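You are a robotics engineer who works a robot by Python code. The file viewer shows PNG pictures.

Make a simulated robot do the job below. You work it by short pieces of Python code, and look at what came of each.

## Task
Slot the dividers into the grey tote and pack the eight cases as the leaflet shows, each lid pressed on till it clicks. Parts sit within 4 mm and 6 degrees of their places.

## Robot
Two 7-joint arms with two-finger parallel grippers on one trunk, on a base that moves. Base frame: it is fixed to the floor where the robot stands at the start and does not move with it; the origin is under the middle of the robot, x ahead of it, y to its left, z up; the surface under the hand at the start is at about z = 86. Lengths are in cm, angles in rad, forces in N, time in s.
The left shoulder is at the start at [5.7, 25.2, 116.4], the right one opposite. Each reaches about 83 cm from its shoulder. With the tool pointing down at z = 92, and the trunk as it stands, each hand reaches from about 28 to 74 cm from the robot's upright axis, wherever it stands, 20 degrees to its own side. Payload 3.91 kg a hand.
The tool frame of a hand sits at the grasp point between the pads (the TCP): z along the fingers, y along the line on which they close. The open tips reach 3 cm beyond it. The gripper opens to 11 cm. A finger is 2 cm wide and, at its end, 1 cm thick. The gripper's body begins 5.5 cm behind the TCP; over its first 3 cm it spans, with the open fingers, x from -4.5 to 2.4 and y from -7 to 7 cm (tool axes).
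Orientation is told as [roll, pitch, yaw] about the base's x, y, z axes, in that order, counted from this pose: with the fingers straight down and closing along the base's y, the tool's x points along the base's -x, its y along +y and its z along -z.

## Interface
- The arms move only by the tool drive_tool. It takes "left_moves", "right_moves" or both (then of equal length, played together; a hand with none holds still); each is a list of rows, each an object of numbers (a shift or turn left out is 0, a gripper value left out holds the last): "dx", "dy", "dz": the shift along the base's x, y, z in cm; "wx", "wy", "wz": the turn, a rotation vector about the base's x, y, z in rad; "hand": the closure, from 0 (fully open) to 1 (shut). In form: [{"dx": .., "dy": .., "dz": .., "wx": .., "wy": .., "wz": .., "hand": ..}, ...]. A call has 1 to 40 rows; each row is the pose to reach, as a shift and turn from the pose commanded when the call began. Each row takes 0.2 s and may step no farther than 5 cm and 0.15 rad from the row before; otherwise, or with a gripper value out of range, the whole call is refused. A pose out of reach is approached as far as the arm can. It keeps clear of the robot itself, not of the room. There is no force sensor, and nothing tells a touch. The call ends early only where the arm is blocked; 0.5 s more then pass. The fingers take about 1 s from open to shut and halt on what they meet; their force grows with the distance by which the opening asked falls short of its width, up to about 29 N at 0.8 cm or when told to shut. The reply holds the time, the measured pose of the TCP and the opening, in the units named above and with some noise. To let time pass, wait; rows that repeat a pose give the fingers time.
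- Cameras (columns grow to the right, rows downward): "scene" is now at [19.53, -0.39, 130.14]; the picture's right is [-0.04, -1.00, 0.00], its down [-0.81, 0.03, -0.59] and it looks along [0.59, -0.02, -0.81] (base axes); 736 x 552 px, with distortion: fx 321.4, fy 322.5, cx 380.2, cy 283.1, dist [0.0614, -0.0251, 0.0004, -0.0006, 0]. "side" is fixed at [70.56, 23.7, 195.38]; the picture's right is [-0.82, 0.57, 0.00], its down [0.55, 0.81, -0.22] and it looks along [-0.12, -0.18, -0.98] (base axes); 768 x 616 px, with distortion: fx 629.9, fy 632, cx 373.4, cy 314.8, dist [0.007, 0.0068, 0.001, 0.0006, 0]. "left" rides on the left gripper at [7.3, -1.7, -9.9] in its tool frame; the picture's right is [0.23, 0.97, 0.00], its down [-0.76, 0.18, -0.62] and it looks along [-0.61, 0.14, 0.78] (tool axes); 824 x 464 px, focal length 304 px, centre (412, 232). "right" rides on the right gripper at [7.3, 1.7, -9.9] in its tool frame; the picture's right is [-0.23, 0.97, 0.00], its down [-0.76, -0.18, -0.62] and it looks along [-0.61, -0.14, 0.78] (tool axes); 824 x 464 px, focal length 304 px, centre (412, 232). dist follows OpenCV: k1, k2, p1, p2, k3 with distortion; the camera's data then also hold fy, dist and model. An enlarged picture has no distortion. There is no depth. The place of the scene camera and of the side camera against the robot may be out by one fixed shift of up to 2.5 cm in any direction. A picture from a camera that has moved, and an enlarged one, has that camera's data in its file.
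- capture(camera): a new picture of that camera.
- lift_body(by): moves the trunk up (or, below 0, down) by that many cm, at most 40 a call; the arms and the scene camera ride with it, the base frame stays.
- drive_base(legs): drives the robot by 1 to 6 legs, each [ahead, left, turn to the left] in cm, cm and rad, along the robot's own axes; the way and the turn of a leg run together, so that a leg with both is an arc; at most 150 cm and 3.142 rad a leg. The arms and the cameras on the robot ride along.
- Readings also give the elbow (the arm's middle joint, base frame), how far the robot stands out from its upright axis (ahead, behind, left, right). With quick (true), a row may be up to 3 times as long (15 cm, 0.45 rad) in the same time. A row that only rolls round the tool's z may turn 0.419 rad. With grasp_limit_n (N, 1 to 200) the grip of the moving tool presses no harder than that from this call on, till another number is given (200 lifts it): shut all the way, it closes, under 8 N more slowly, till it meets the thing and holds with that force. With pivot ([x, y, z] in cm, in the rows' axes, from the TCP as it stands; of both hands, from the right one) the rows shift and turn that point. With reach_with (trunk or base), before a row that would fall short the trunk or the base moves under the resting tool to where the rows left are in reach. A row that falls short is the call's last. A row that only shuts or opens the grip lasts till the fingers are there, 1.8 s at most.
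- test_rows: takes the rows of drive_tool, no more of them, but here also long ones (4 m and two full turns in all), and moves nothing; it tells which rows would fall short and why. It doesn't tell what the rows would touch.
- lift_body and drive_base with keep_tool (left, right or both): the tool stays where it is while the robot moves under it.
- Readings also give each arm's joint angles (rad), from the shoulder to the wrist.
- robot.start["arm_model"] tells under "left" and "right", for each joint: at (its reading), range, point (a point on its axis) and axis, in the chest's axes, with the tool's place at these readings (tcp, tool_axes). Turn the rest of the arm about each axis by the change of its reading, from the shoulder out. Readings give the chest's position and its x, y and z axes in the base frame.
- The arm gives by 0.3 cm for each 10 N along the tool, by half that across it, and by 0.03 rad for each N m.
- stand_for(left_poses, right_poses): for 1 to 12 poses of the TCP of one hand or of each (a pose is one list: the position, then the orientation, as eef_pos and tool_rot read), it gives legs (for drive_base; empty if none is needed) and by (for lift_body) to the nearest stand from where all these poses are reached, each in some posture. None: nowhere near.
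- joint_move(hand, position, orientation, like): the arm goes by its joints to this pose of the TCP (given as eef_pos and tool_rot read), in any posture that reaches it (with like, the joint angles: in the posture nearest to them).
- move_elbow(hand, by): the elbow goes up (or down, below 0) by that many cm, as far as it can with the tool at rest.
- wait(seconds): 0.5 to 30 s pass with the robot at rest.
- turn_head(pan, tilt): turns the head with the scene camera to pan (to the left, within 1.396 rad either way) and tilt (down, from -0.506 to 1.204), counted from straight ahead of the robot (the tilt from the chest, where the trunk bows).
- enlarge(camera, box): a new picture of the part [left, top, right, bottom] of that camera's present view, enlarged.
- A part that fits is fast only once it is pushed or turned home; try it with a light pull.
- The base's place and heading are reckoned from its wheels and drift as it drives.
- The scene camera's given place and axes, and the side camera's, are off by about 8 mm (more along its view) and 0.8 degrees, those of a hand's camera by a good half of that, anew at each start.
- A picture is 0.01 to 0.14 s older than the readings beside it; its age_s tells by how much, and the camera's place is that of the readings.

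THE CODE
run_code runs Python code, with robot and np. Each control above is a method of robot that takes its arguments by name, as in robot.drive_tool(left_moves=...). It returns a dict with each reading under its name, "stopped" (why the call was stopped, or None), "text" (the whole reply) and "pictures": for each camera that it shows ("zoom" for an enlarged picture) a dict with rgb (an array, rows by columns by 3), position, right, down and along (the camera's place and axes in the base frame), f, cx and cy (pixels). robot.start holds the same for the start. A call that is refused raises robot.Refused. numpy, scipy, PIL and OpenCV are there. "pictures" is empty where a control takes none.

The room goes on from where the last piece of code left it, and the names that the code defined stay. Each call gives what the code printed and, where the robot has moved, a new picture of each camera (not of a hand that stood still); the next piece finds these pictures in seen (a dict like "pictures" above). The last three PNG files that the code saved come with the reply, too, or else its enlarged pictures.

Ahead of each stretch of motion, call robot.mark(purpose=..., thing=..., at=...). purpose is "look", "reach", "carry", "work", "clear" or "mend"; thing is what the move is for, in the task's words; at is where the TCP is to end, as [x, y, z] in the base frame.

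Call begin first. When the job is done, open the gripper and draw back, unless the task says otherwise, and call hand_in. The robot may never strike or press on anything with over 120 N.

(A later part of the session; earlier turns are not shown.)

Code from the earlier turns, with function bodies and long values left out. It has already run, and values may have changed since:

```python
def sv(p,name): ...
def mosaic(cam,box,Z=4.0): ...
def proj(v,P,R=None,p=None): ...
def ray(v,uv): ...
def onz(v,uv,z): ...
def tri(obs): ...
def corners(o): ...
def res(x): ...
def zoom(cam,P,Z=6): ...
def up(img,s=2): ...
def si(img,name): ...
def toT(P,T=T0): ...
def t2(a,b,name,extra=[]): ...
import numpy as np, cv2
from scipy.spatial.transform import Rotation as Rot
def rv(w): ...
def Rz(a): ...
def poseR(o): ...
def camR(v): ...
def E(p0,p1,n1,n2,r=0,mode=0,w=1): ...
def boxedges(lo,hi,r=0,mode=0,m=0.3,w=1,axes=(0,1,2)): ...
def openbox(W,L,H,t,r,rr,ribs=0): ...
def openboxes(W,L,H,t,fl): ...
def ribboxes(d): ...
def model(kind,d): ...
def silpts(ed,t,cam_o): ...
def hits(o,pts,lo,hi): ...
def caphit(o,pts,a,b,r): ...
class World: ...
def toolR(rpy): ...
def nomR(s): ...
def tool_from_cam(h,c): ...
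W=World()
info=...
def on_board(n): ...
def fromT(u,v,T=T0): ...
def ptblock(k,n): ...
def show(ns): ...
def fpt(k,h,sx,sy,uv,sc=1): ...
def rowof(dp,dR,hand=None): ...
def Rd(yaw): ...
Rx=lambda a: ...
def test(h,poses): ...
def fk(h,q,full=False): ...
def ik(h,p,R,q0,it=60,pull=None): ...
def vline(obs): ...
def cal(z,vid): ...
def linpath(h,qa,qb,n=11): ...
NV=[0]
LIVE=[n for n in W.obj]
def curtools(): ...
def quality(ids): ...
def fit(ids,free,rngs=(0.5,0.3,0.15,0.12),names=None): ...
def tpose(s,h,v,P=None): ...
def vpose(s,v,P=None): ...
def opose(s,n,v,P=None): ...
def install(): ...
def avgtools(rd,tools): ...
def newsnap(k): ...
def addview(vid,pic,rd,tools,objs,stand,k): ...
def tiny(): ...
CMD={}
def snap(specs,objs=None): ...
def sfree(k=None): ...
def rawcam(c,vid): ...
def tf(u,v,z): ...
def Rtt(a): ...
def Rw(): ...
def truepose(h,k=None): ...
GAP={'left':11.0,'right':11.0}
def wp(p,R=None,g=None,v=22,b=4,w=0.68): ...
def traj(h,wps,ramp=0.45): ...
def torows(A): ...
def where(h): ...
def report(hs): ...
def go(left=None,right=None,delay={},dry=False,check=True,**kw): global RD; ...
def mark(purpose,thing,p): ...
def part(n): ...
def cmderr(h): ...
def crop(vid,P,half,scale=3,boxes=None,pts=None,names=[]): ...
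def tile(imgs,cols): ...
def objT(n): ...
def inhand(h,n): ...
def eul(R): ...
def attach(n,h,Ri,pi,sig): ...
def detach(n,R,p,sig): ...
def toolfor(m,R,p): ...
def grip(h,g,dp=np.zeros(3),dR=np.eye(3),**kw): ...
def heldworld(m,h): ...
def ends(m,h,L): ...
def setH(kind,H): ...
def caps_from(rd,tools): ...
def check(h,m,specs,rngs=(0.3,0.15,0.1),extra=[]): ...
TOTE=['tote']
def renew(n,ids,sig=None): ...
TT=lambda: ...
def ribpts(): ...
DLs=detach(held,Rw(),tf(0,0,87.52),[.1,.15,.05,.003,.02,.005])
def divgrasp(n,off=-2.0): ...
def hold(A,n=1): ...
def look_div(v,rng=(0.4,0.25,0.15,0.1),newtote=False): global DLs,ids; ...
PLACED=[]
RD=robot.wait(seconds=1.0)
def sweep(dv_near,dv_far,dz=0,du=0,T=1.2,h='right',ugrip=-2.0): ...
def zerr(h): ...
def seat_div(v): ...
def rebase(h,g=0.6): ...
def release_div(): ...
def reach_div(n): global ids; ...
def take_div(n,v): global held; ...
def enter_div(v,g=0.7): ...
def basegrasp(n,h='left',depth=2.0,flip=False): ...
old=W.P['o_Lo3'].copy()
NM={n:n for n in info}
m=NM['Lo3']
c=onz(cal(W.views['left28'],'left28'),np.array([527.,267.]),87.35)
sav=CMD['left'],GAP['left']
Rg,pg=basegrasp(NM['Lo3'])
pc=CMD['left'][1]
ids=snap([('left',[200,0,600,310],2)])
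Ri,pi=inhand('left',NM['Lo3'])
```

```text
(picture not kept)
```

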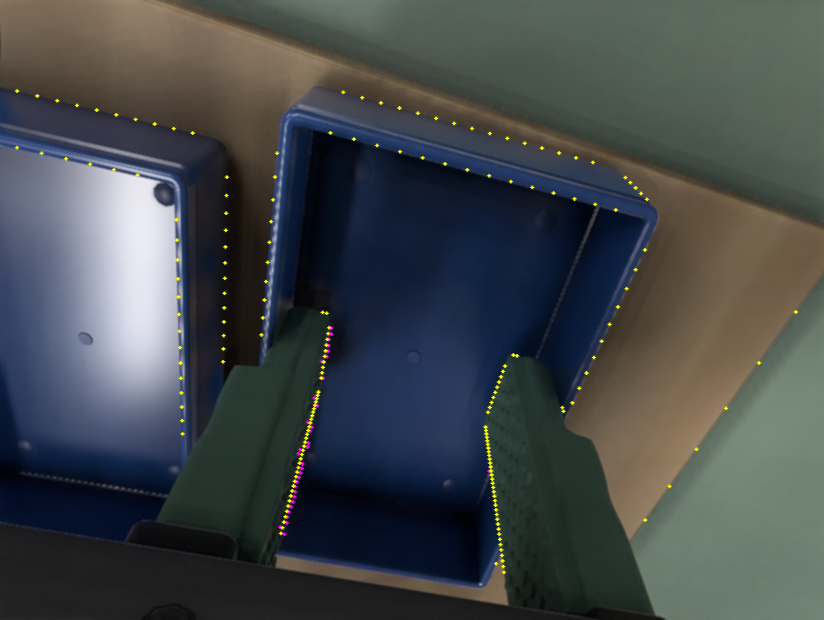

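```python
CU=5.90; CV=[12.14,4.045,-4.045,-12.14]; ZF=87.50
HELD={}
def hold_part(n,h,sig=[.1,.05,.1,.02,.02,.02]):
    Ri,pi=inhand(h,NM[n]); pi[1]=0; e=eul(Ri); e[2]=np.round(e[2]/(np.pi/2))*np.pi/2
    NM[n]=attach(NM[n],h,poseR(np.r_[0,0,0,e]),pi,sig); HELD[h]=n
def upright_for(n,h,inv=False):
    # world turn of the part, long side along u, such that the tool ends near yaw 0
    best=None
    for a in (np.pi/2,-np.pi/2):
        R=Rw()@Rz(a)@(Rx(np.pi) if inv else np.eye(3)); Rt,_=toolfor(NM[n],R,np.zeros(3)); d=Rot.from_matrix(Rt@Rtt(0).T).magnitude()
        if best is None or d<best[0]: best=(d,R)
    return best[1]
def partT(n,h=None):
    R,p=heldworld(NM[n],h) if h else objT(NM[n]); Rl=Rw().T@R; s=np.sign(Rl[2,2]); y=Rl[:,1]*np.sign(Rl[0,1])
    return toT(p,TT()),np.round(1000*np.array([-s*Rl[1,2],s*Rl[0,2],np.arctan2(y[1],y[0])]),1)
def tote_objs(): return [TOTE[0],DLs]+PLACED
def cellbox(u,v,cam,m=9,z=90):
    c=robot.capture(camera=cam)['pictures'][cam]; uv=proj(c,np.array([tf(u+a*m,v+b*m,z) for a in (-1,1) for b in (-1,1)]))
    return [int(uv[:,0].min()),int(uv[:,1].min()),int(uv[:,0].max()),int(uv[:,1].max())]
n='Lo3'; hold_part(n,'left'); rebase('left',0.4)
Rt,pt=toolfor(NM[n],upright_for(n,'left'),tf(CU,CV[2],92.2)); pc=CMD['left'][1]
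mark('carry','blue base',pt-[0,0,4.7])
go(left=[wp(pc+[0,0,7.5],v=12,b=2.5),wp(pt+[0,0,2.5],Rt,b=2),wp(pt,v=5)])
ids=snap([('left',[100,0,750,310],2),('scene',[200,210,540,440],3)]); fit(ids,sfree()+['o_'+NM[n]],rngs=(0.4,0.2,0.1)); cmderr('left'); print(W.P['o_'+NM[n]],partT(n,'left'))
si(W.draw(ids[0],scale=0.6),'a.png')
```

```text
left at [ 6.01  -4.109 95.88 ] err [ 0.031 -0.048 -0.161] mrad [ 2.9 -3.4 -6.7] gap 4.04 q [2.0, 0.099, -1.632, 1.548, 1.576, -1.518, 1.44] elb [ -1.  26. 117.]
t 88.5 stopped None chest [14.85, 13.31, 117.26]
{'left32': (0.21, 0.08, 465), 'scene32': (0.18, 0.01, 1319)}
left true-cmd [ 0.04  -0.052 -0.136] [ 2.2 -2.7 -7. ]
[ 0.081 -0.018  3.865 -3.136 -0.005  1.575] (array([ 5.963, -4.106, 92.04 ]), array([  1. ,  -0.9, -11.4]))
at 88 s; pictures: scene, left, side, none.png, a.png
```

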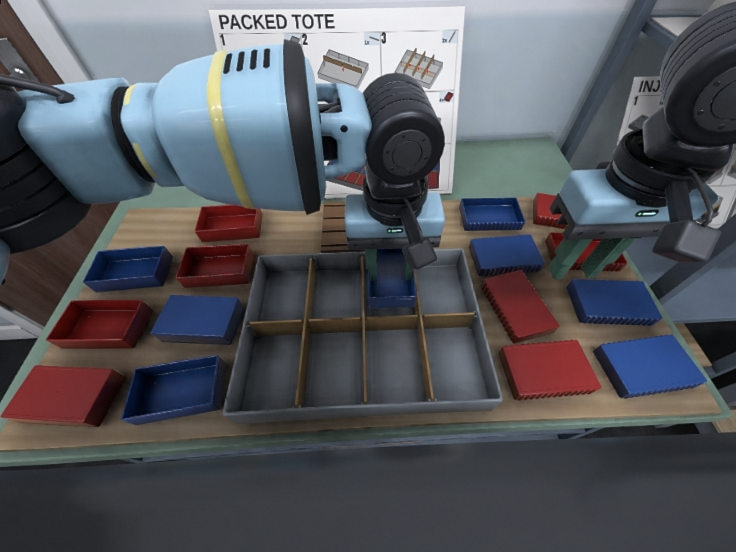

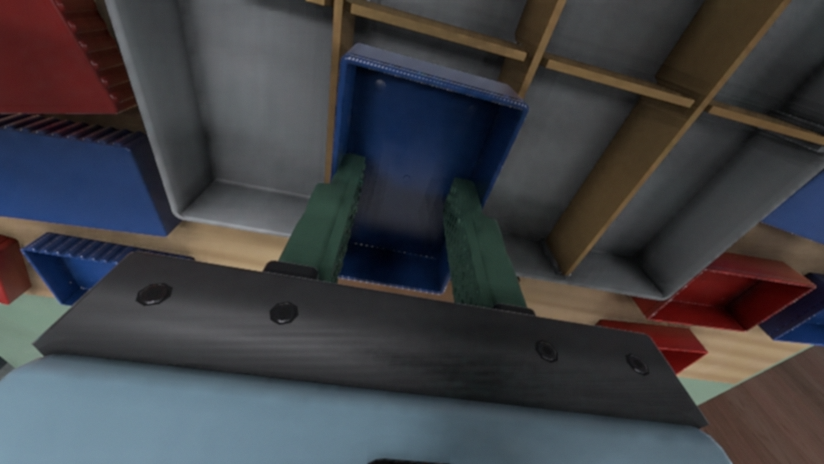

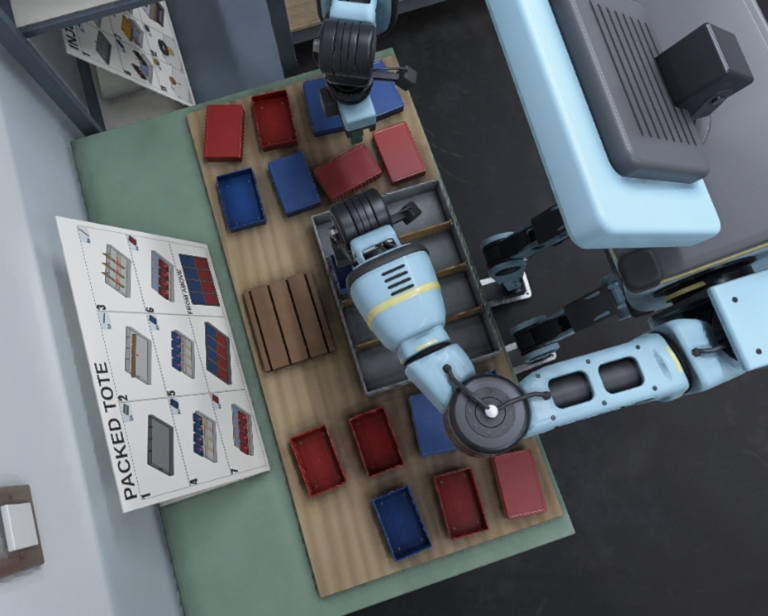

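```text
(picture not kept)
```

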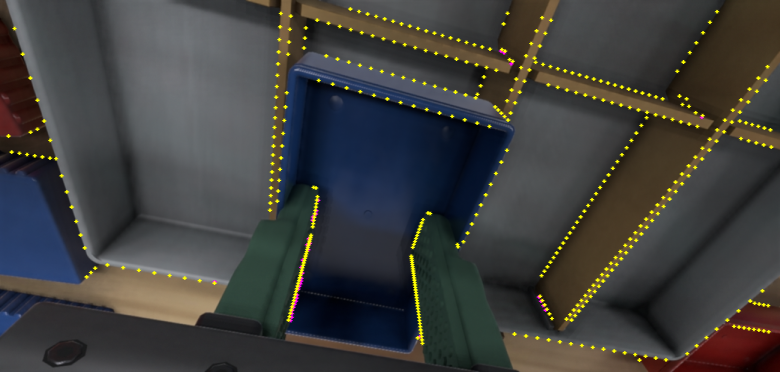

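```python
def tname(n): return info[n][1]+' '+info[n][0]
def lower_base(n,h,u,v):
    rebase(h,0.6); Rt,pt=toolfor(NM[n],upright_for(n,h),tf(u,v,ZF-0.05))
    go(**{h:[wp(pt,Rt,v=4)]})
def let_go(n,h,g,sig=[.2,.2,0.03,0,0,.03]):
    R,p=heldworld(NM[n],h); a=np.arctan2(R[1,0],R[0,0]); p[2]=ZF
    NM[n]=detach(NM[n],Rz(a),p,sig); HELD.pop(h)
    mark('clear',tname(n),CMD[h][1]+[0,0,5]); grip(h,g)
def pose_err(h):
    R,p=where(h); return np.linalg.norm(p-CMD[h][1])
def reach_base(n,h='left',up=5.0,extra={}):
    global ids
    Rg,pg=basegrasp(NM[n],h); pc=CMD[h][1]; mark('reach',tname(n),pg)
    go(**{h:[wp(pc+[0,0,up],v=10,b=2),wp(pg+[0,0,5.2],Rg,1.4,b=2),wp(pg,v=5)]},**extra)
def look_grasp(n,h,also=[],scene=[0,180,540,440]):
    global ids
    ids=snap([(h,[100,0,700,310],2),('scene',scene,3)]); o0=W.P['o_'+NM[n]].copy(); NM[n]=renew(NM[n],ids)
    fit(ids,sfree()+['o_'+NM[q] for q in [n]+also],rngs=(0.4,0.2,0.1)); cmderr(h)
    Ri,pi=inhand(h,NM[n]); print('moved',(W.P['o_'+NM[n]]-o0)[[0,1,5]],'in hand',eul(Ri),pi)
    for q in also: print(q,partT(q))
    return np.abs(pi[:2]).max()<0.4
n='Lo3'; lower_base(n,'left',CU,CV[2])
ids=snap([('left',[100,0,750,310],2)]); fit(ids,sfree()+['o_'+NM[n]],rngs=(0.3,0.15,0.1)); cmderr('left'); print(partT(n,'left'))
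let_go(n,'left',1.4)
reach_base('Lo2'); ok=look_grasp('Lo2','left',['Lo3']); print(ok)
```

```text
left at [ 5.745 -3.989 91.36 ] err [-0.215  0.059  0.044] mrad [ 1.7 -0.6 -2.1] gap 4.04 q [1.925, 0.096, -1.677, 1.541, 1.504, -1.463, 1.45] elb [ -1.  26. 114.]
t 90.1 stopped None chest [14.85, 13.33, 117.26]
{'left33': (0.32, 0.09, 388)}
left true-cmd [-0.139  0.03   0.087] [ 1.2  0.1 -2.3]
(array([ 5.774, -3.989, 87.528]), array([-0.3, -5. ,  2. ]))
left at [ 5.811 -4.    91.2  ] err [-0.149  0.047 -0.116] mrad [-0.3  2.4  3.9] gap 1.44 q [1.922, 0.098, -1.676, 1.539, 1.504, -1.463, 1.457] elb [ -1.  26. 114.]
t 90.8 stopped None chest [14.85, 13.32, 117.26]
left at [12.411 37.51  90.95 ] err [-0.153 -0.059 -0.006] mrad [-1.8 -3.1  3.7] gap 1.44 q [1.939, 1.021, -1.674, 1.62, 1.534, -1.417, -0.895] elb [-15.  52. 115.]
t 95.1 stopped None chest [15.01, 13.18, 117.04]
{'left34': (0.35, 0.14, 255), 'scene34': (0.15, 0.01, 2146)}
left true-cmd [-0.096 -0.052  0.024] [-0.7 -1.5  3.1]
moved [-0.03  -0.023  0.   ] in hand [-3.141 -0.001  1.574] [0.019 0.069 3.871]
Lo3 (array([ 5.783, -3.999, 87.502]), array([-0. ,  0. ,  1.9]))
True
at 95 s; pictures: scene, left, side, none.png
```

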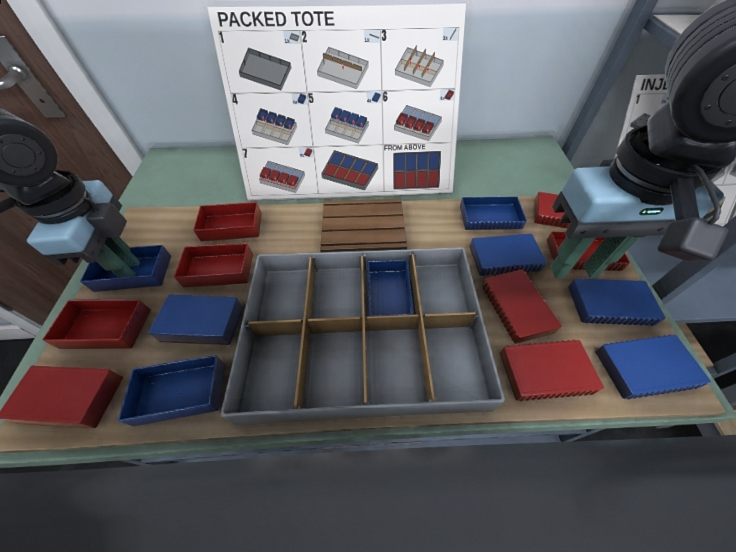

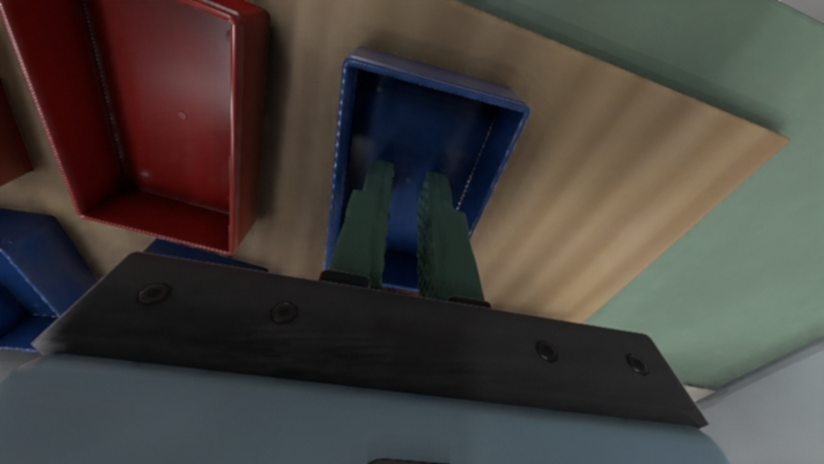

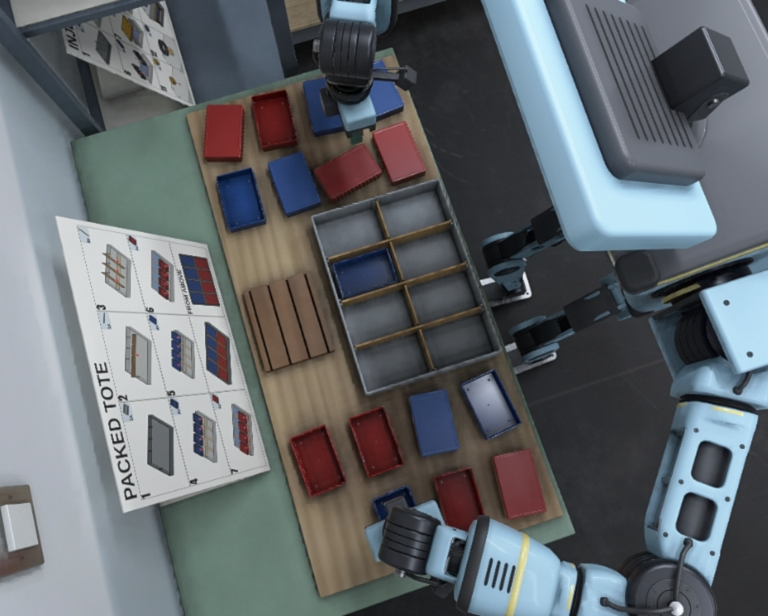

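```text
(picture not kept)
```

```python
def carry_base(n,h,u,v,lift=7.0):
    global ids
    Rt,pt=toolfor(NM[n],upright_for(n,h),tf(u,v,ZF-0.05)); pc=CMD[h][1]
    mark('carry',tname(n),pt)
    w=([wp(pc+[0,0,lift],v=12,b=2)] if lift else [])+[wp(pt+[0,0,7.2],Rt,b=1.5),wp(pt+[0,0,3.5],v=4,b=0.5),wp(pt,v=5)]
    go(**{h:w})
    ids=snap([(h,[100,0,750,310],2)]); fit(ids,sfree()+['o_'+NM[n]],rngs=(0.4,0.2,0.1)); cmderr(h); c,a=partT(n,h); print(n,c-[u,v,ZF],a)
    return np.abs(c-[u,v,ZF]).max()<0.25 and np.abs(a).max()<30
def base_cycle(n,u,v,h='left'):
    grip(h,4.5); assert 3.85<RD[h+'_finger_gap']<4.2
    hold_part(n,h); rebase(h,0.5)
    ok=carry_base(n,h,u,v)
    if ok: let_go(n,h,1.4)
    return ok
if base_cycle('Lo2',CU+0.05,CV[1]):
    reach_base('Li0'); ok=look_grasp('Li0','left',['Lo2']); print(ok)
```

```text
left at [12.405 37.498 90.96 ] err [-0.16  -0.072  0.004] mrad [-1.8 -3.1  3.7] gap 4.04 q [1.939, 1.021, -1.674, 1.62, 1.534, -1.419, -0.895] elb [-15.  52. 115.]
t 100.3 stopped None chest [15.01, 13.18, 117.04]
left at [ 6.017  4.058 91.33 ] err [0.051 0.019 0.009] mrad [ 0.5 -2.2  2.2] gap 4.04 q [1.951, 0.332, -1.709, 1.738, 1.508, -1.431, 1.412] elb [ -2.  34. 115.]
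t 105.0 stopped None chest [14.79, 13.3, 117.34]
{'left35': (0.22, 0.07, 385)}
left true-cmd [-0.007  0.038  0.054] [ 0.4 -2.   0.8]
Lo2 [-0.011  0.04  -0.021] [-1.5  2.4 -1.5]
left at [ 5.882  4.091 91.19 ] err [-0.084  0.052 -0.131] mrad [ 0.5 -0.2  2.2] gap 1.42 q [1.95, 0.333, -1.709, 1.738, 1.506, -1.429, 1.412] elb [ -2.  34. 115.]
t 105.8 stopped None chest [14.79, 13.29, 117.34]
left at [-7.666 24.009 91.   ] err [-0.071  0.008  0.042] mrad [ 1.2 -1.9  1.9] gap 1.42 q [1.957, 1.075, -1.787, 2.457, 1.363, -1.429, -0.047] elb [-16.  53. 115.]
t 109.8 stopped None chest [14.85, 13.34, 117.08]
{'left36': (0.44, 0.1, 257), 'scene36': (0.15, 0.01, 1756)}
left true-cmd [-0.057  0.043  0.002] [ 2.9 -1.8  4.6]
moved [0.015 0.028 0.002] in hand [ 3.139 -0.002  1.574] [-0.03   0.052  3.849]
Lo2 (array([ 5.987,  4.116, 87.488]), array([-0. ,  0. ,  2.9]))
True
at 110 s; pictures: scene, left, side, none.png
```

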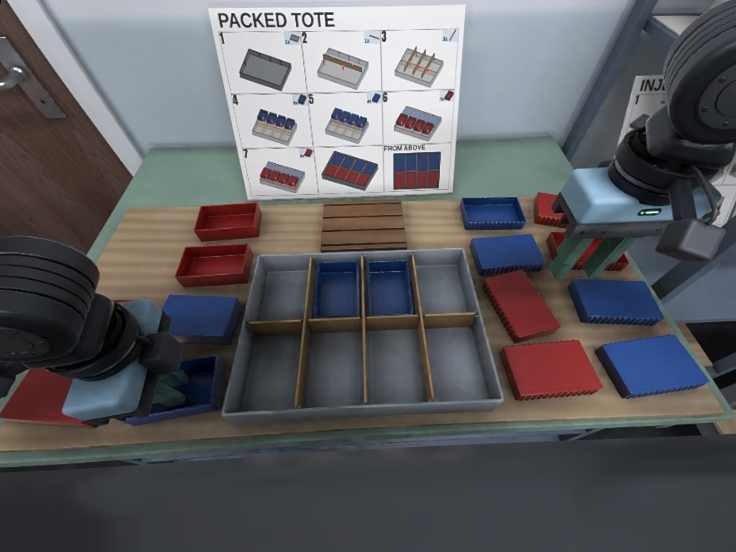

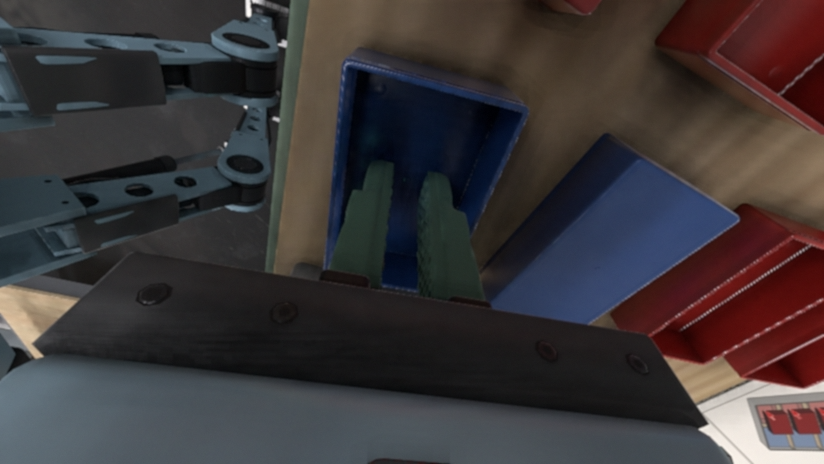

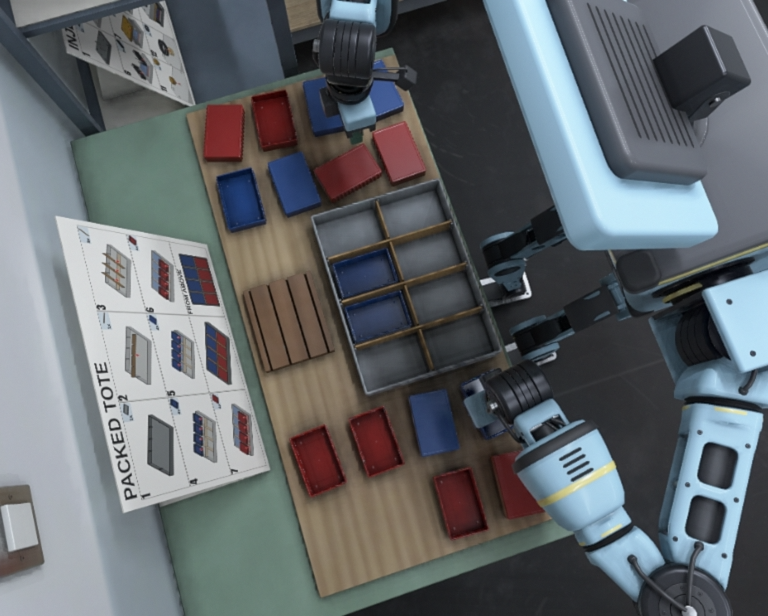

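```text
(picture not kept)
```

```python
def grip(h,g,dp=np.zeros(3),n=None,**kw):
    g0=GAP[h]; n=n or int(np.ceil(abs(g-g0)/2.0))+1
    rows=[np.r_[np.array(dp)*min(1,(i+1)/2)+[0,0,-0.002*(i+1)],0,0,0,g] for i in range(n)]
    go(**{h:np.array(rows)},check=False,**kw)
def reach_out(n,h,depth,g,up=5.0,extra={},flip=False):
    Rg,pg=basegrasp(NM[n],h,depth,flip); pc=CMD[h][1]; mark('reach',tname(n),pg)
    w=[wp(pc+[0,0,up],v=10,b=2)] if up else []
    go(**{h:w+[wp(pg+[0,0,depth+3.4],Rg,g,b=1.5),wp(pg,v=4)]},**extra)
if base_cycle('Li0',CU+0.03,CV[0]-0.03):
    reach_out('Li1','left',1.6,8.3); ok=look_grasp('Li1','left',['Li0']); print(ok)
def simpath(h,q,poses,n=12):
    P,R=fk(h,q); out=[np.array(q)]
    for p2,R2 in poses:
        w=Rot.from_matrix(R2@R.T).as_rotvec()
        for s in np.linspace(0,1,n+1)[1:]: q,e=ik(h,P+(p2-P)*s,rv(w*s)@R,q,it=8); out.append(q)
        P,R=p2,R2
    out=np.array(out); return out[-1],np.abs(np.diff(out,axis=0)).sum(0),np.abs(out[:,5]).min(),e,toT(fk(h,q,True)[2][3],TT())
Ru=lambda a: rv(Rw()@[a,0,0])
for nm,yl,yr in (('vertical',0,0),('along u',-np.pi/2,np.pi/2)):
    print(nm,simpath('left',RD['left_joint angles'],[(tf(5,2.6,105),Ru(-np.pi/2)@Rtt(yl))]))
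    print(nm,simpath('right',RD['right_joint angles'],[(tf(5,-2.6,105),Ru(np.pi/2)@Rtt(yr))]))
```

```text
left at [-7.666 24.009 91.01 ] err [-0.071  0.008  0.058] mrad [ 1.5 -3.8  1.8] gap 4.06 q [1.957, 1.075, -1.787, 2.457, 1.363, -1.429, -0.047] elb [-16.  53. 115.]
t 115.3 stopped None chest [14.85, 13.34, 117.08]
left at [ 5.941 12.044 91.29 ] err [ 0.031 -0.058 -0.009] mrad [ 0.8 -4.7  0.2] gap 4.06 q [1.986, 0.559, -1.744, 1.874, 1.513, -1.407, 1.318] elb [ -4.  41. 115.]
t 120.0 stopped None chest [14.9, 13.35, 117.12]
{'left37': (0.3, 0.09, 376)}
left true-cmd [ 0.049 -0.027  0.036] [ 2.6 -2.9 -1.1]
Li0 [ 0.045 -0.015 -0.056] [-0.3 -1.  -2.2]
left at [ 5.922 12.038 91.25 ] err [ 0.012 -0.064 -0.043] mrad [ 0.8 -0.7 -3.8] gap 1.37 q [1.984, 0.557, -1.744, 1.873, 1.513, -1.407, 1.318] elb [ -5.  41. 116.]
t 121.2 stopped None chest [14.9, 13.35, 117.12]
left at [ 2.527 24.132 91.38 ] err [ 0.032  0.105 -0.011] mrad [-5.5  5.6  2.8] gap 8.26 q [1.967, 0.942, -1.742, 2.089, 1.471, -1.41, -0.518] elb [-12.  51. 115.]
t 125.8 stopped None chest [14.79, 13.23, 117.39]
{'left38': (0.31, 0.02, 265), 'scene38': (0.16, 0.01, 1841)}
left true-cmd [ 0.035  0.058 -0.02 ] [-4.5  4.6  2.1]
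moved [ 0.008 -0.001  0.001] in hand [0.005 0.004 1.572] [-0.052 -0.015  1.381]
Li0 (array([ 5.994, 12.084, 87.499]), array([-0. ,  0. , -3.7]))
True
vertical (array([ 1.506,  0.8  , -1.324,  1.938,  2.763, -0.484,  0.036]), array([0.461, 0.142, 0.418, 0.499, 1.292, 0.926, 0.554]), np.float64(0.48377078737074647), np.float64(2.8829591214118515e-14), array([-11.784,  47.502, 105.507]))
vertical (array([ 1.227,  0.745, -0.965,  1.953,  2.335, -0.615,  0.381]), array([0.728, 0.327, 0.421, 0.209, 0.693, 1.099, 0.752]), np.float64(0.6145465620559761), np.float64(4.019856065162071e-14), array([-13.824, -45.505,  99.787]))
along u (array([ 1.34 ,  0.756, -1.11 ,  1.938,  2.472, -0.552, -1.297]), array([0.627, 0.29 , 0.632, 0.151, 1.001, 0.858, 0.779]), np.float64(0.5522491599873655), np.float64(3.6252304859032025e-14), array([-12.943,  46.523, 101.893]))
along u (array([ 1.184,  0.721, -0.905,  1.953,  2.269, -0.647, -1.141]), array([0.771, 0.522, 0.481, 0.556, 1.017, 1.476, 2.274]), np.float64(0.44261441162906795), np.float64(4.445264174859677e-13), array([-14.184, -44.952,  98.72 ]))
at 126 s; pictures: scene, left, side, none.png
```

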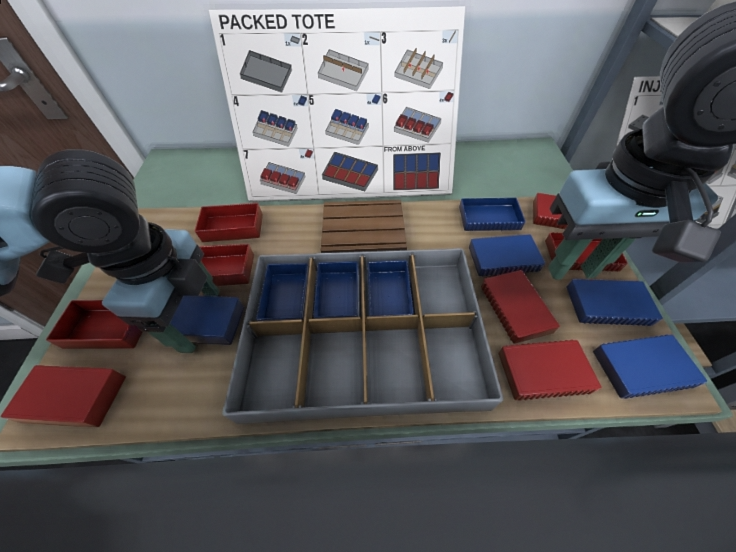

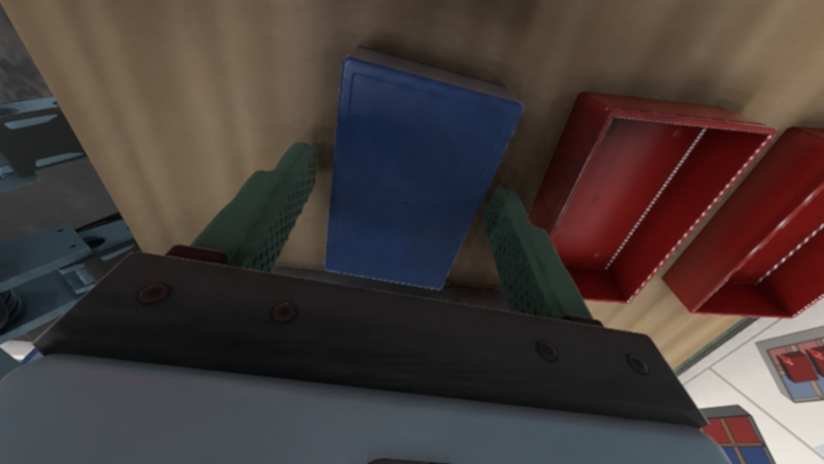

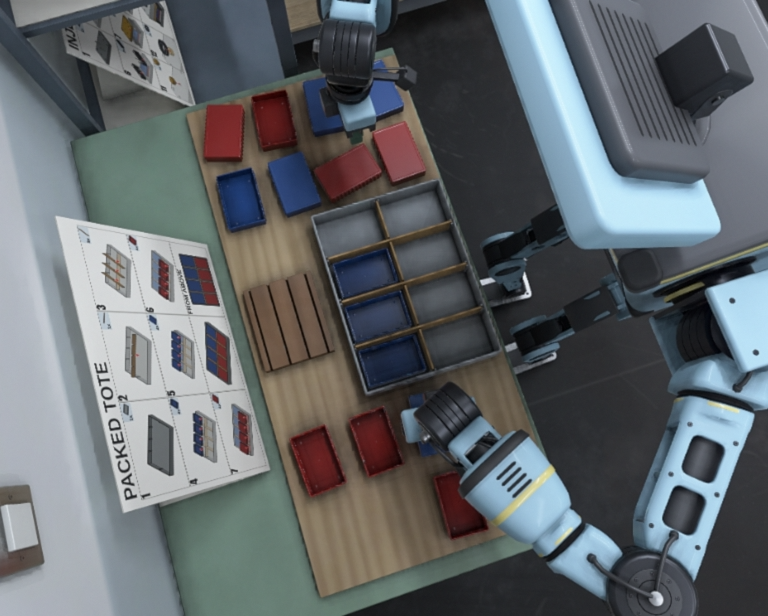

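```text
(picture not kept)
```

```python
HO=(5,112)
RHO={'left':Ru(-np.pi/2)@Rtt(0),'right':Ru(np.pi/2)@Rtt(0)}
n='Li1'
grip('left',5.7); assert RD['left_finger_gap']>6.0
hold_part(n,'left'); rebase('left',0.5)
pl=tf(HO[0],2.6,HO[1]); pr=tf(HO[0],-6.2,HO[1]); pc=CMD['left'][1]
mv=dict(left=[wp(pc+[0,0,7],v=12,b=3),wp(pl,RHO['left'])],right=[wp(tf(HO[0],-12,HO[1]),RHO['right'],1.4,b=3),wp(pr,v=8)])
go(**mv,dry=True)
mark('carry',tname(n),pl)
go(**mv,delay={'right':3})
def look_ho(n,recv):
    global ids
    giver='left' if recv=='right' else 'right'
    ids=snap([('scene',[230,60,520,290],4),('right',[200,0,650,310],2),('left',[200,0,650,310],2),('side',[300,190,500,400],4)])
    k=NV[0]
    for h in GAP: W.pr['h_%s%d'%(h,k)][1][:]=[.1]*3+[.002]*3
    fit(ids,sfree()+['o_'+NM[n]],rngs=(0.35,0.2,0.1))
    for h in GAP: cmderr(h)
    R,p=heldworld(NM[n],giver); Rt,pt=truepose(recv); print('giver',W.P['o_'+NM[n]],'in receiver',eul(Rt.T@R),Rt.T@(p-pt))
    return Rt.T@R,Rt.T@(p-pt)
Ri,pi=look_ho(n,'right'); si(W.draw(ids[0],scale=0.7),'a.png')
```

```text
left at [ 2.527 24.132 91.37 ] err [ 0.032  0.105 -0.015] mrad [-5.5  5.6  2.8] gap 6.36 q [1.967, 0.942, -1.742, 2.089, 1.471, -1.41, -0.518] elb [-12.  51. 115.]
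t 126.7 stopped None chest [14.79, 13.22, 117.39]
20 rows every row is in reach
left at [  4.904   2.635 112.1  ] err [-0.096  0.035  0.1  ] mrad [ 1.8  1.  -4.8] gap 6.36 q [1.52, 0.791, -1.121, 1.997, 2.473, -0.522, 0.461] elb [-11.  47. 106.]
right at [  4.892  -6.149 111.93 ] err [-0.108  0.051 -0.07 ] mrad [-4.8 -3.  -0.8] gap 1.44 q [1.368, 0.85, -0.93, 2.012, 2.417, -0.642, 0.501] elb [-14. -48. 104.]
t 131.1 stopped None chest [14.91, 13.34, 117.17]
{'scene39': (0.24, 0.02, 749), 'right39': (0.33, 0.05, 686), 'left39': (0.24, 0.01, 662), 'side39': (0.4, 0.02, 760)}
left true-cmd [ 0.047  0.153 -0.134] [ 0.9  1.  -6.9]
right true-cmd [ 0.011  0.092 -0.317] [-1.3 -4.  -0.9]
giver [-0.037 -0.014  1.362  0.003  0.002  1.572] in receiver [-3.133 -0.004 -1.567] [-0.058  0.206  7.499]
at 131 s; pictures: scene, right, left, side, none.png, a.png
```

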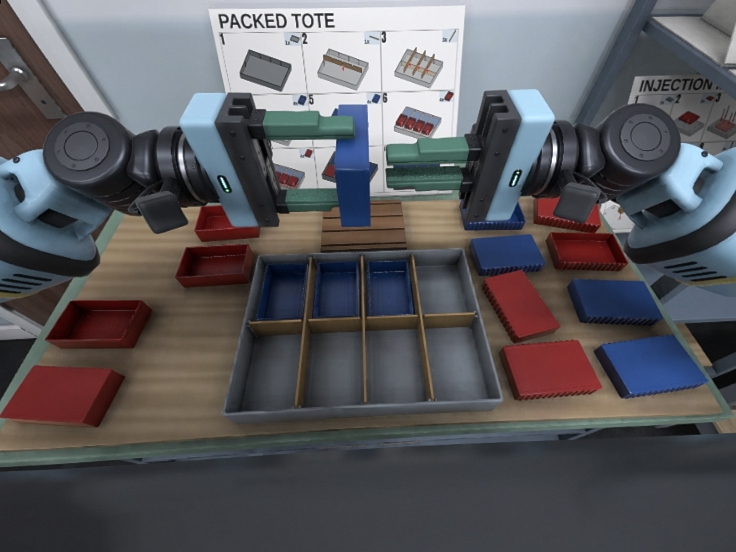

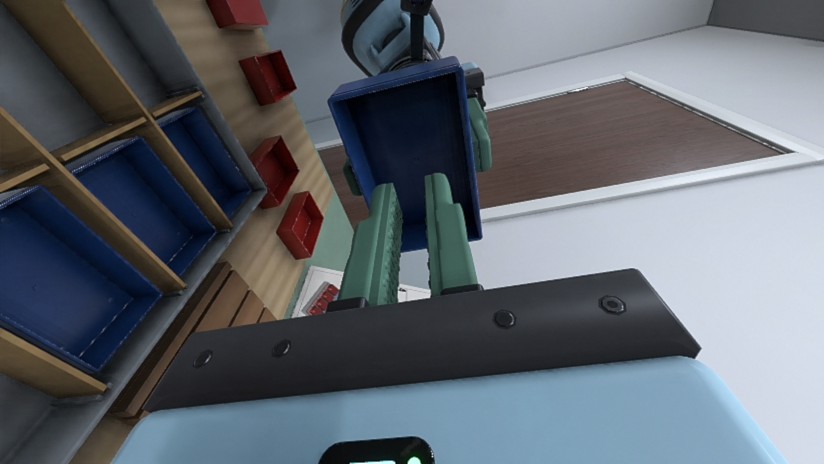

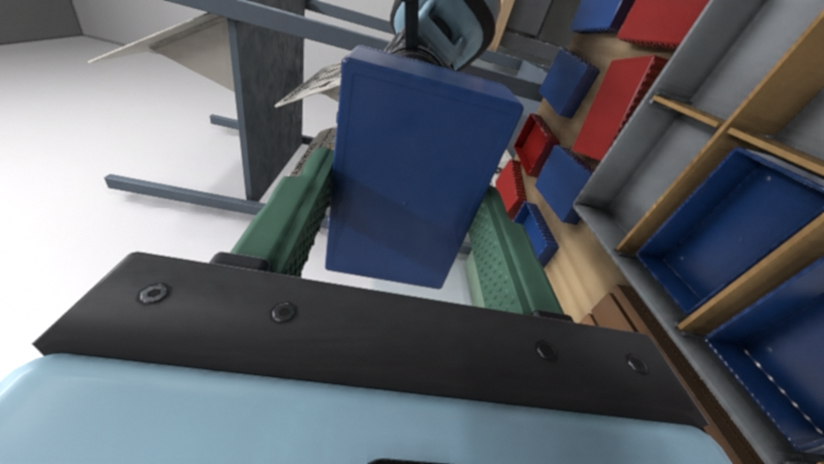

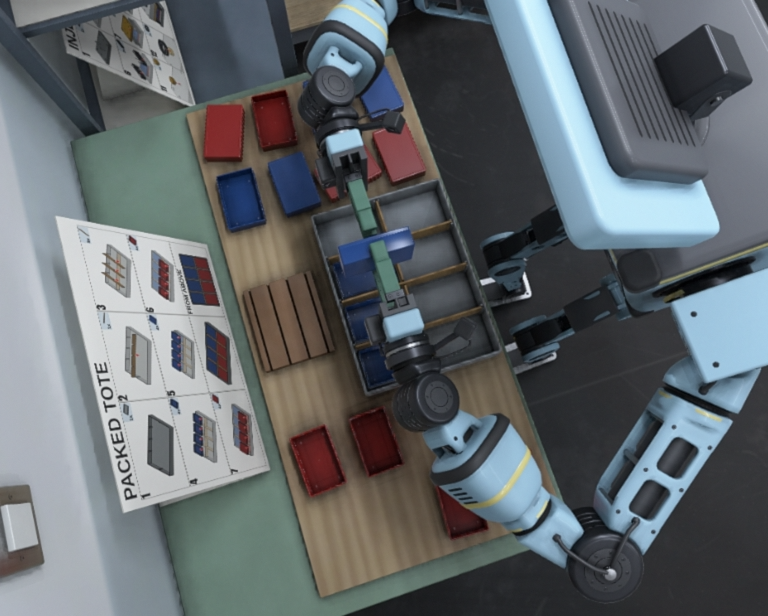

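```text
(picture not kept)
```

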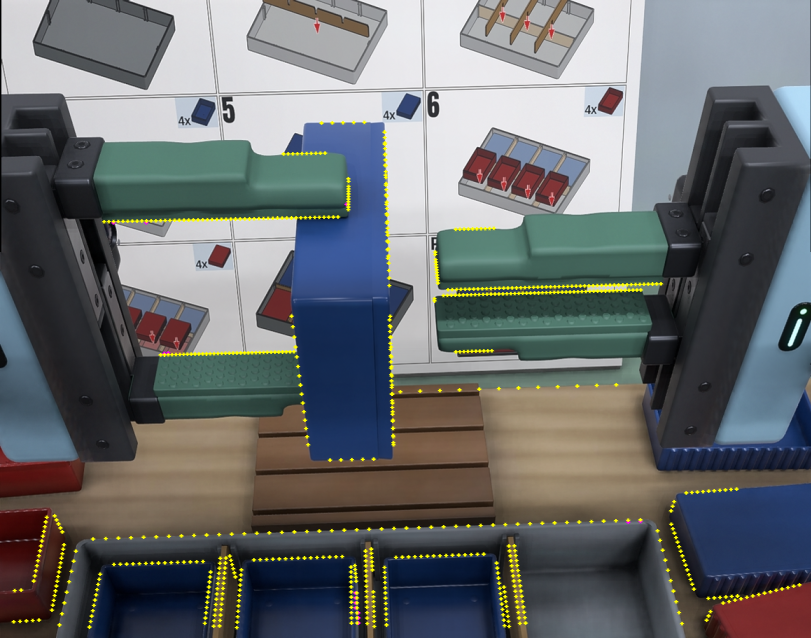

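```python
def handover(n,recv,Ri,pi,ztarget,g_take,gap_ok,g_give,x_target=0.0):
    giver='left' if recv=='right' else 'right'
    for h in GAP: rebase(h,0.8)
    Rt,pt=truepose(recv); Rc,pc=CMD[recv]
    d=Rt@(pi-[x_target,0,ztarget])
    mark('reach',tname(n),pc+d)
    go(**{recv:[wp(pt+d-Rt[:,2]*(pi[2]-ztarget)*0.6,v=4,b=0.3),wp(pt+d,v=4)]})
    grip(recv,g_take); assert gap_ok[0]<RD[recv+'_finger_gap']<gap_ok[1]
    e=eul(Ri); e[2]=np.round(e[2]/(np.pi/2))*np.pi/2
    HELD.pop(giver); NM[n]=attach(NM[n],recv,poseR(np.r_[0,0,0,e]),np.array([x_target,0,ztarget]),[.2,.05,.2,.03,.03,.03]); HELD[recv]=n
    mark('clear',tname(n),CMD[giver][1]-CMD[giver][0][:,2]*6)
    grip(giver,g_give)
handover(n,'right',Ri,pi,3.85,4.5,(3.85,4.2),8.3)
pl=tf(HO[0],9,HO[1]); pr=CMD['right'][1]
Rt,pt=toolfor(NM[n],upright_for(n,'right'),tf(CU+0.03,CV[3]+0.03,92.2))
mv=dict(left=[wp(pl,v=10)],right=[wp(pr+Rw()@[0,-3,0],v=8,b=1.5),wp(pt+[0,0,3],Rt,b=2),wp(pt,v=5)])
mark('carry',tname(n),pt-[0,0,4.7])
go(**mv,delay={'right':2})
ids=snap([('right',[100,0,750,310],2),('scene',[200,210,540,440],3)]); fit(ids,sfree()+['o_'+NM[n]],rngs=(0.4,0.2,0.1)); cmderr('right'); print(W.P['o_'+NM[n]],partT(n,'right'))
```

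```text
right at [  5.098  -2.397 112.   ] err [0.026 0.062 0.116] mrad [-3.7  2.2 -0. ] gap 1.44 q [1.428, 0.768, -1.0, 2.004, 2.332, -0.571, 0.576] elb [-11. -46. 104.]
t 132.4 stopped None chest [14.92, 13.35, 117.17]
right at [  5.091  -2.409 111.97 ] err [0.019 0.05  0.092] mrad [-5.7  2.2 -0. ] gap 4.01 q [1.429, 0.768, -1.002, 2.004, 2.332, -0.571, 0.576] elb [-12. -46. 104.]
t 138.0 stopped None chest [14.91, 13.34, 117.17]
left at [  4.895   2.632 112.1  ] err [-0.143 -0.091  0.213] mrad [ 3.1 -1.8  3.7] gap 8.28 q [1.52, 0.792, -1.122, 2.0, 2.471, -0.517, 0.463] elb [-12.  48. 106.]
t 139.0 stopped None chest [14.91, 13.34, 117.17]
left at [  4.874   8.986 112.16 ] err [-0.126 -0.014  0.16 ] mrad [ 3.1 -1.8  3.7] gap 8.28 q [1.37, 0.906, -0.918, 2.005, 2.506, -0.686, 0.438] elb [-15.  50. 105.]
right at [  5.983 -12.135  96.43 ] err [ 0.02  -0.042  0.38 ] mrad [ 3.3  4.6 -5.8] gap 4.01 q [2.059, 0.586, -1.681, 1.892, 1.611, -1.487, 1.309] elb [ -4. -40. 118.]
t 143.2 stopped None chest [14.88, 13.37, 117.05]
{'right40': (0.2, 0.06, 656), 'scene40': (0.19, 0.02, 1481)}
right true-cmd [ 0.019 -0.018  0.237] [ 3.7  4.4 -7.5]
[ 0.057  0.042  3.845 -3.136 -0.014 -1.571] (array([  5.875, -12.071,  92.443]), array([13.7,  7.1, -7.4]))
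at 143 s; pictures: scene, right, left, side, none.png
```

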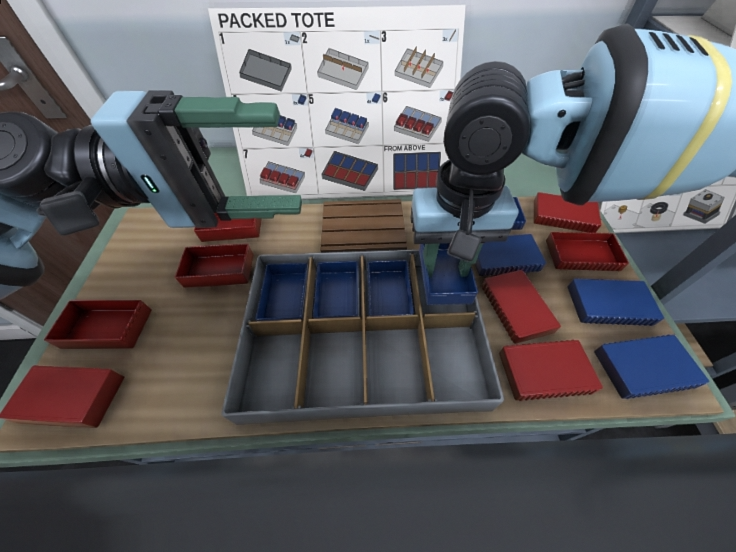

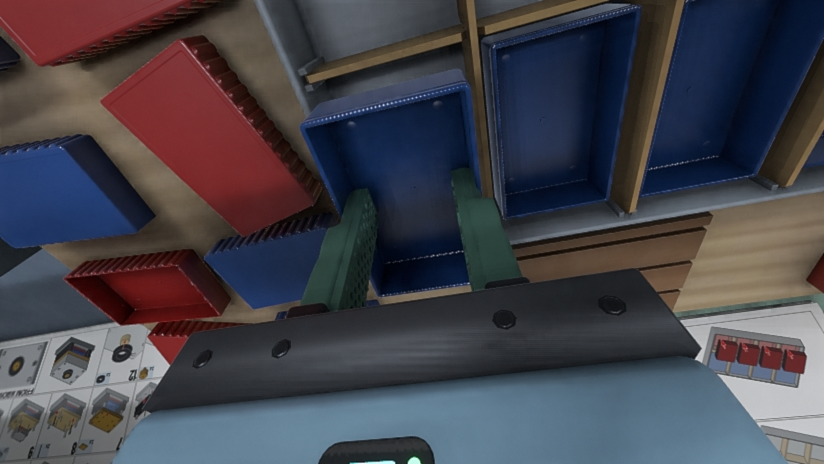

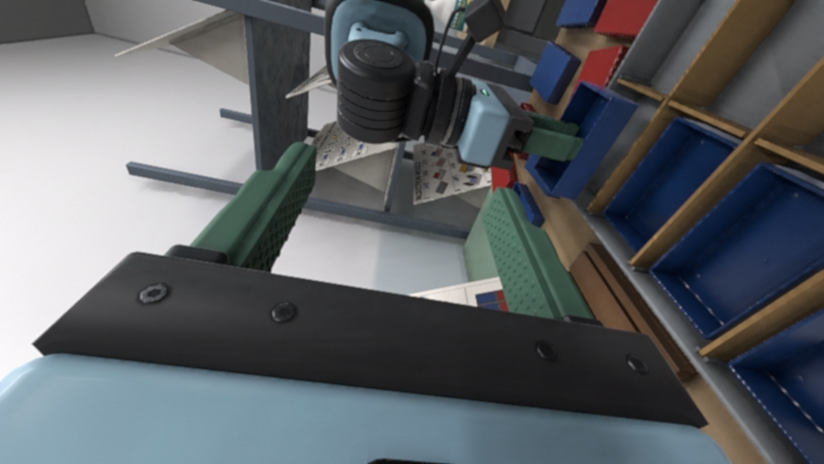

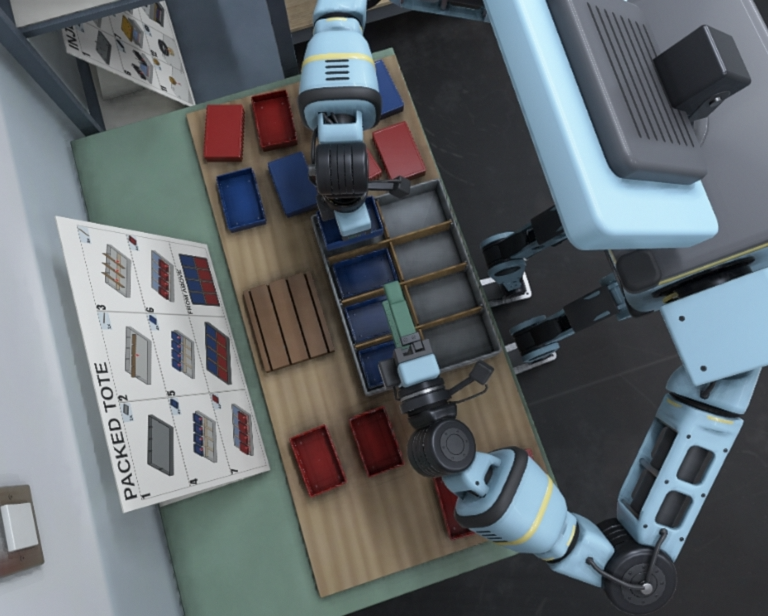

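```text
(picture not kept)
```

```python
lower_base(n,'right',CU+0.03,CV[3]+0.02)
ids=snap([('right',[100,0,750,310],2)]); fit(ids,sfree()+['o_'+NM[n]],rngs=(0.3,0.15,0.1)); cmderr('right'); c,a=partT(n,'right'); print(c,a)
assert np.abs(c-[CU,CV[3],ZF]).max()<0.25
let_go(n,'right',1.4)
n='Ri3'; Rg,pg=basegrasp(NM[n],'right',1.4); pc=CMD['right'][1]; mark('reach',tname(n),pg)
go(right=[wp(pc+[0,0,5],v=10,b=2),wp(pg+[0,0,5.2],Rg,1.4,b=2),wp(pg,v=5)])
ok=look_grasp(n,'right',['Li1','Lo3','Lo2','Li0'],scene=[200,150,620,440]); print(ok)
si(W.draw(ids[0],scale=0.8),'a.png')
```

```text
right at [  6.057 -12.28   91.36 ] err [ 0.048 -0.173  0.066] mrad [ 1.3 -1.7  4.3] gap 4.01 q [1.974, 0.574, -1.726, 1.876, 1.506, -1.429, 1.309] elb [ -4. -40. 115.]
t 144.9 stopped None chest [14.87, 13.37, 117.05]
{'right41': (0.19, 0.1, 461)}
right true-cmd [ 0.022 -0.041  0.098] [ 3.3 -0.3  2. ]
[  5.972 -12.19   87.525] [-7.8 -8.   0.6]
right at [  6.045 -12.273  91.35 ] err [ 0.036 -0.166  0.062] mrad [-1.7  0.3  3.4] gap 1.39 q [1.976, 0.571, -1.728, 1.876, 1.506, -1.435, 1.311] elb [ -5. -40. 115.]
t 146.5 stopped None chest [14.87, 13.36, 117.05]
right at [ 23.014 -24.57   91.07 ] err [-0.085 -0.083  0.225] mrad [ 5.  -1.2  4.1] gap 1.39 q [1.918, 0.525, -1.649, 1.107, 1.571, -1.436, -0.955] elb [ -4. -39. 114.]
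t 150.8 stopped None chest [14.75, 13.25, 117.32]
{'right42': (0.52, 0.02, 202), 'scene42': (0.15, 0.02, 2083)}
right true-cmd [-0.067 -0.01   0.137] [ 5.6 -0.2  4. ]
moved [-0.037  0.015  0.   ] in hand [ 3.136 -0.    -1.567] [ 0.007 -0.027  3.862]
Li1 (array([  5.969, -12.175,  87.501]), array([-0. ,  0. ,  2.5]))
Lo3 (array([ 5.774, -4.001, 87.501]), array([-0. ,  0. ,  1.4]))
Lo2 (array([ 5.976,  4.102, 87.49 ]), array([-0. ,  0. ,  3.8]))
Li0 (array([ 5.979, 12.09 , 87.499]), array([-0. ,  0. , -2.3]))
True
at 151 s; pictures: scene, right, side, none.png, a.png
```

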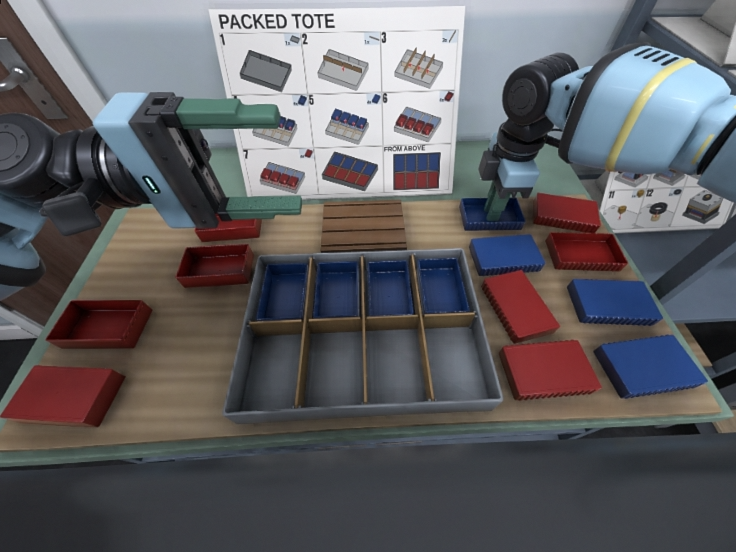

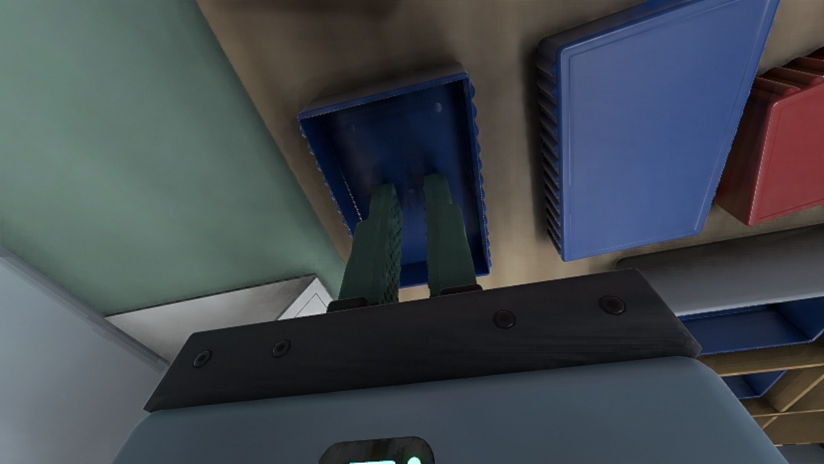

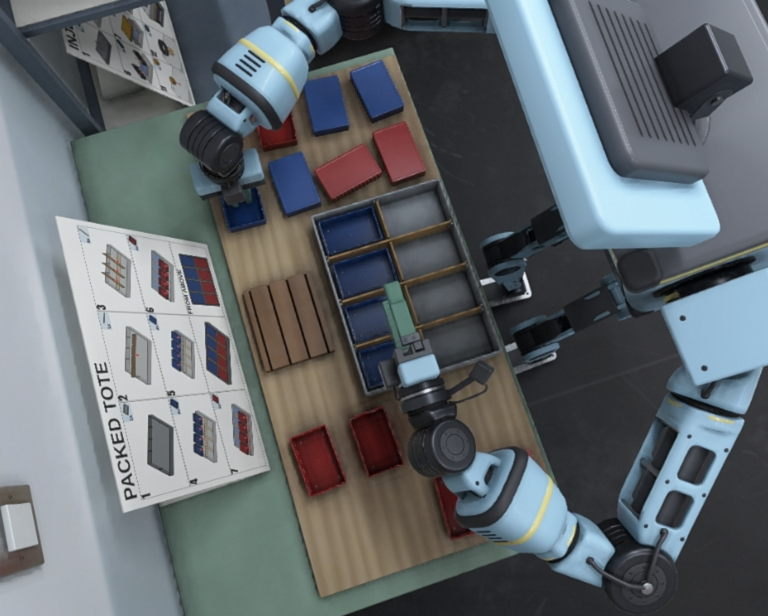

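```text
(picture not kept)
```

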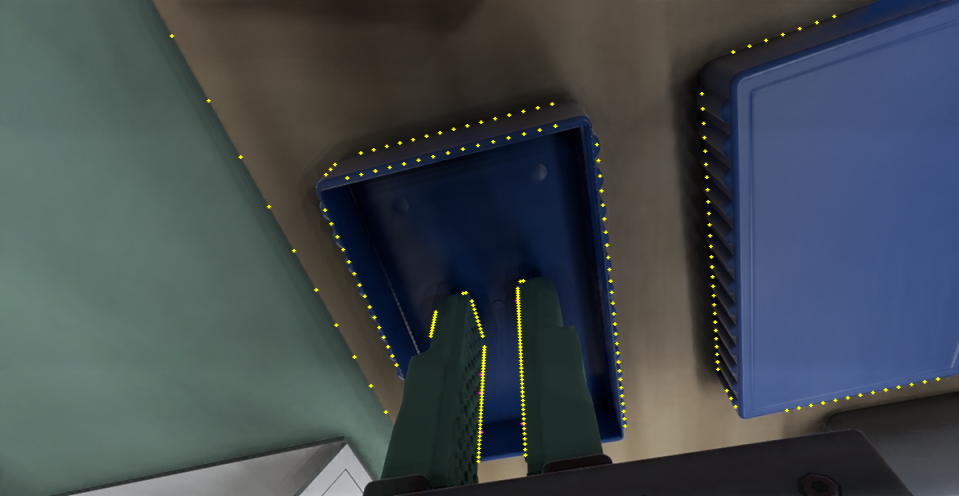

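```python
grip('right',5.0)
z=robot.enlarge(camera='right',box=[280,50,520,185])['pictures']['zoom']; si(up(np.clip(255*(z['rgb']/255.)**0.6,0,255),1.5),'a.png')
z=robot.enlarge(camera='scene',box=[400,245,490,325])['pictures']['zoom']; si(up(np.clip(255*(z['rgb']/255.)**0.7,0,255),1.2),'b.png')
```

```text
right at [ 23.023 -24.567  91.06 ] err [-0.076 -0.08   0.221] mrad [ 5.  -1.2  4.1] gap 4.58 q [1.918, 0.525, -1.649, 1.107, 1.571, -1.436, -0.955] elb [ -4. -39. 114.]
t 156.3 stopped None chest [14.74, 13.25, 117.31]
at 156 s; pictures: scene, right, side, a.png, b.png
```

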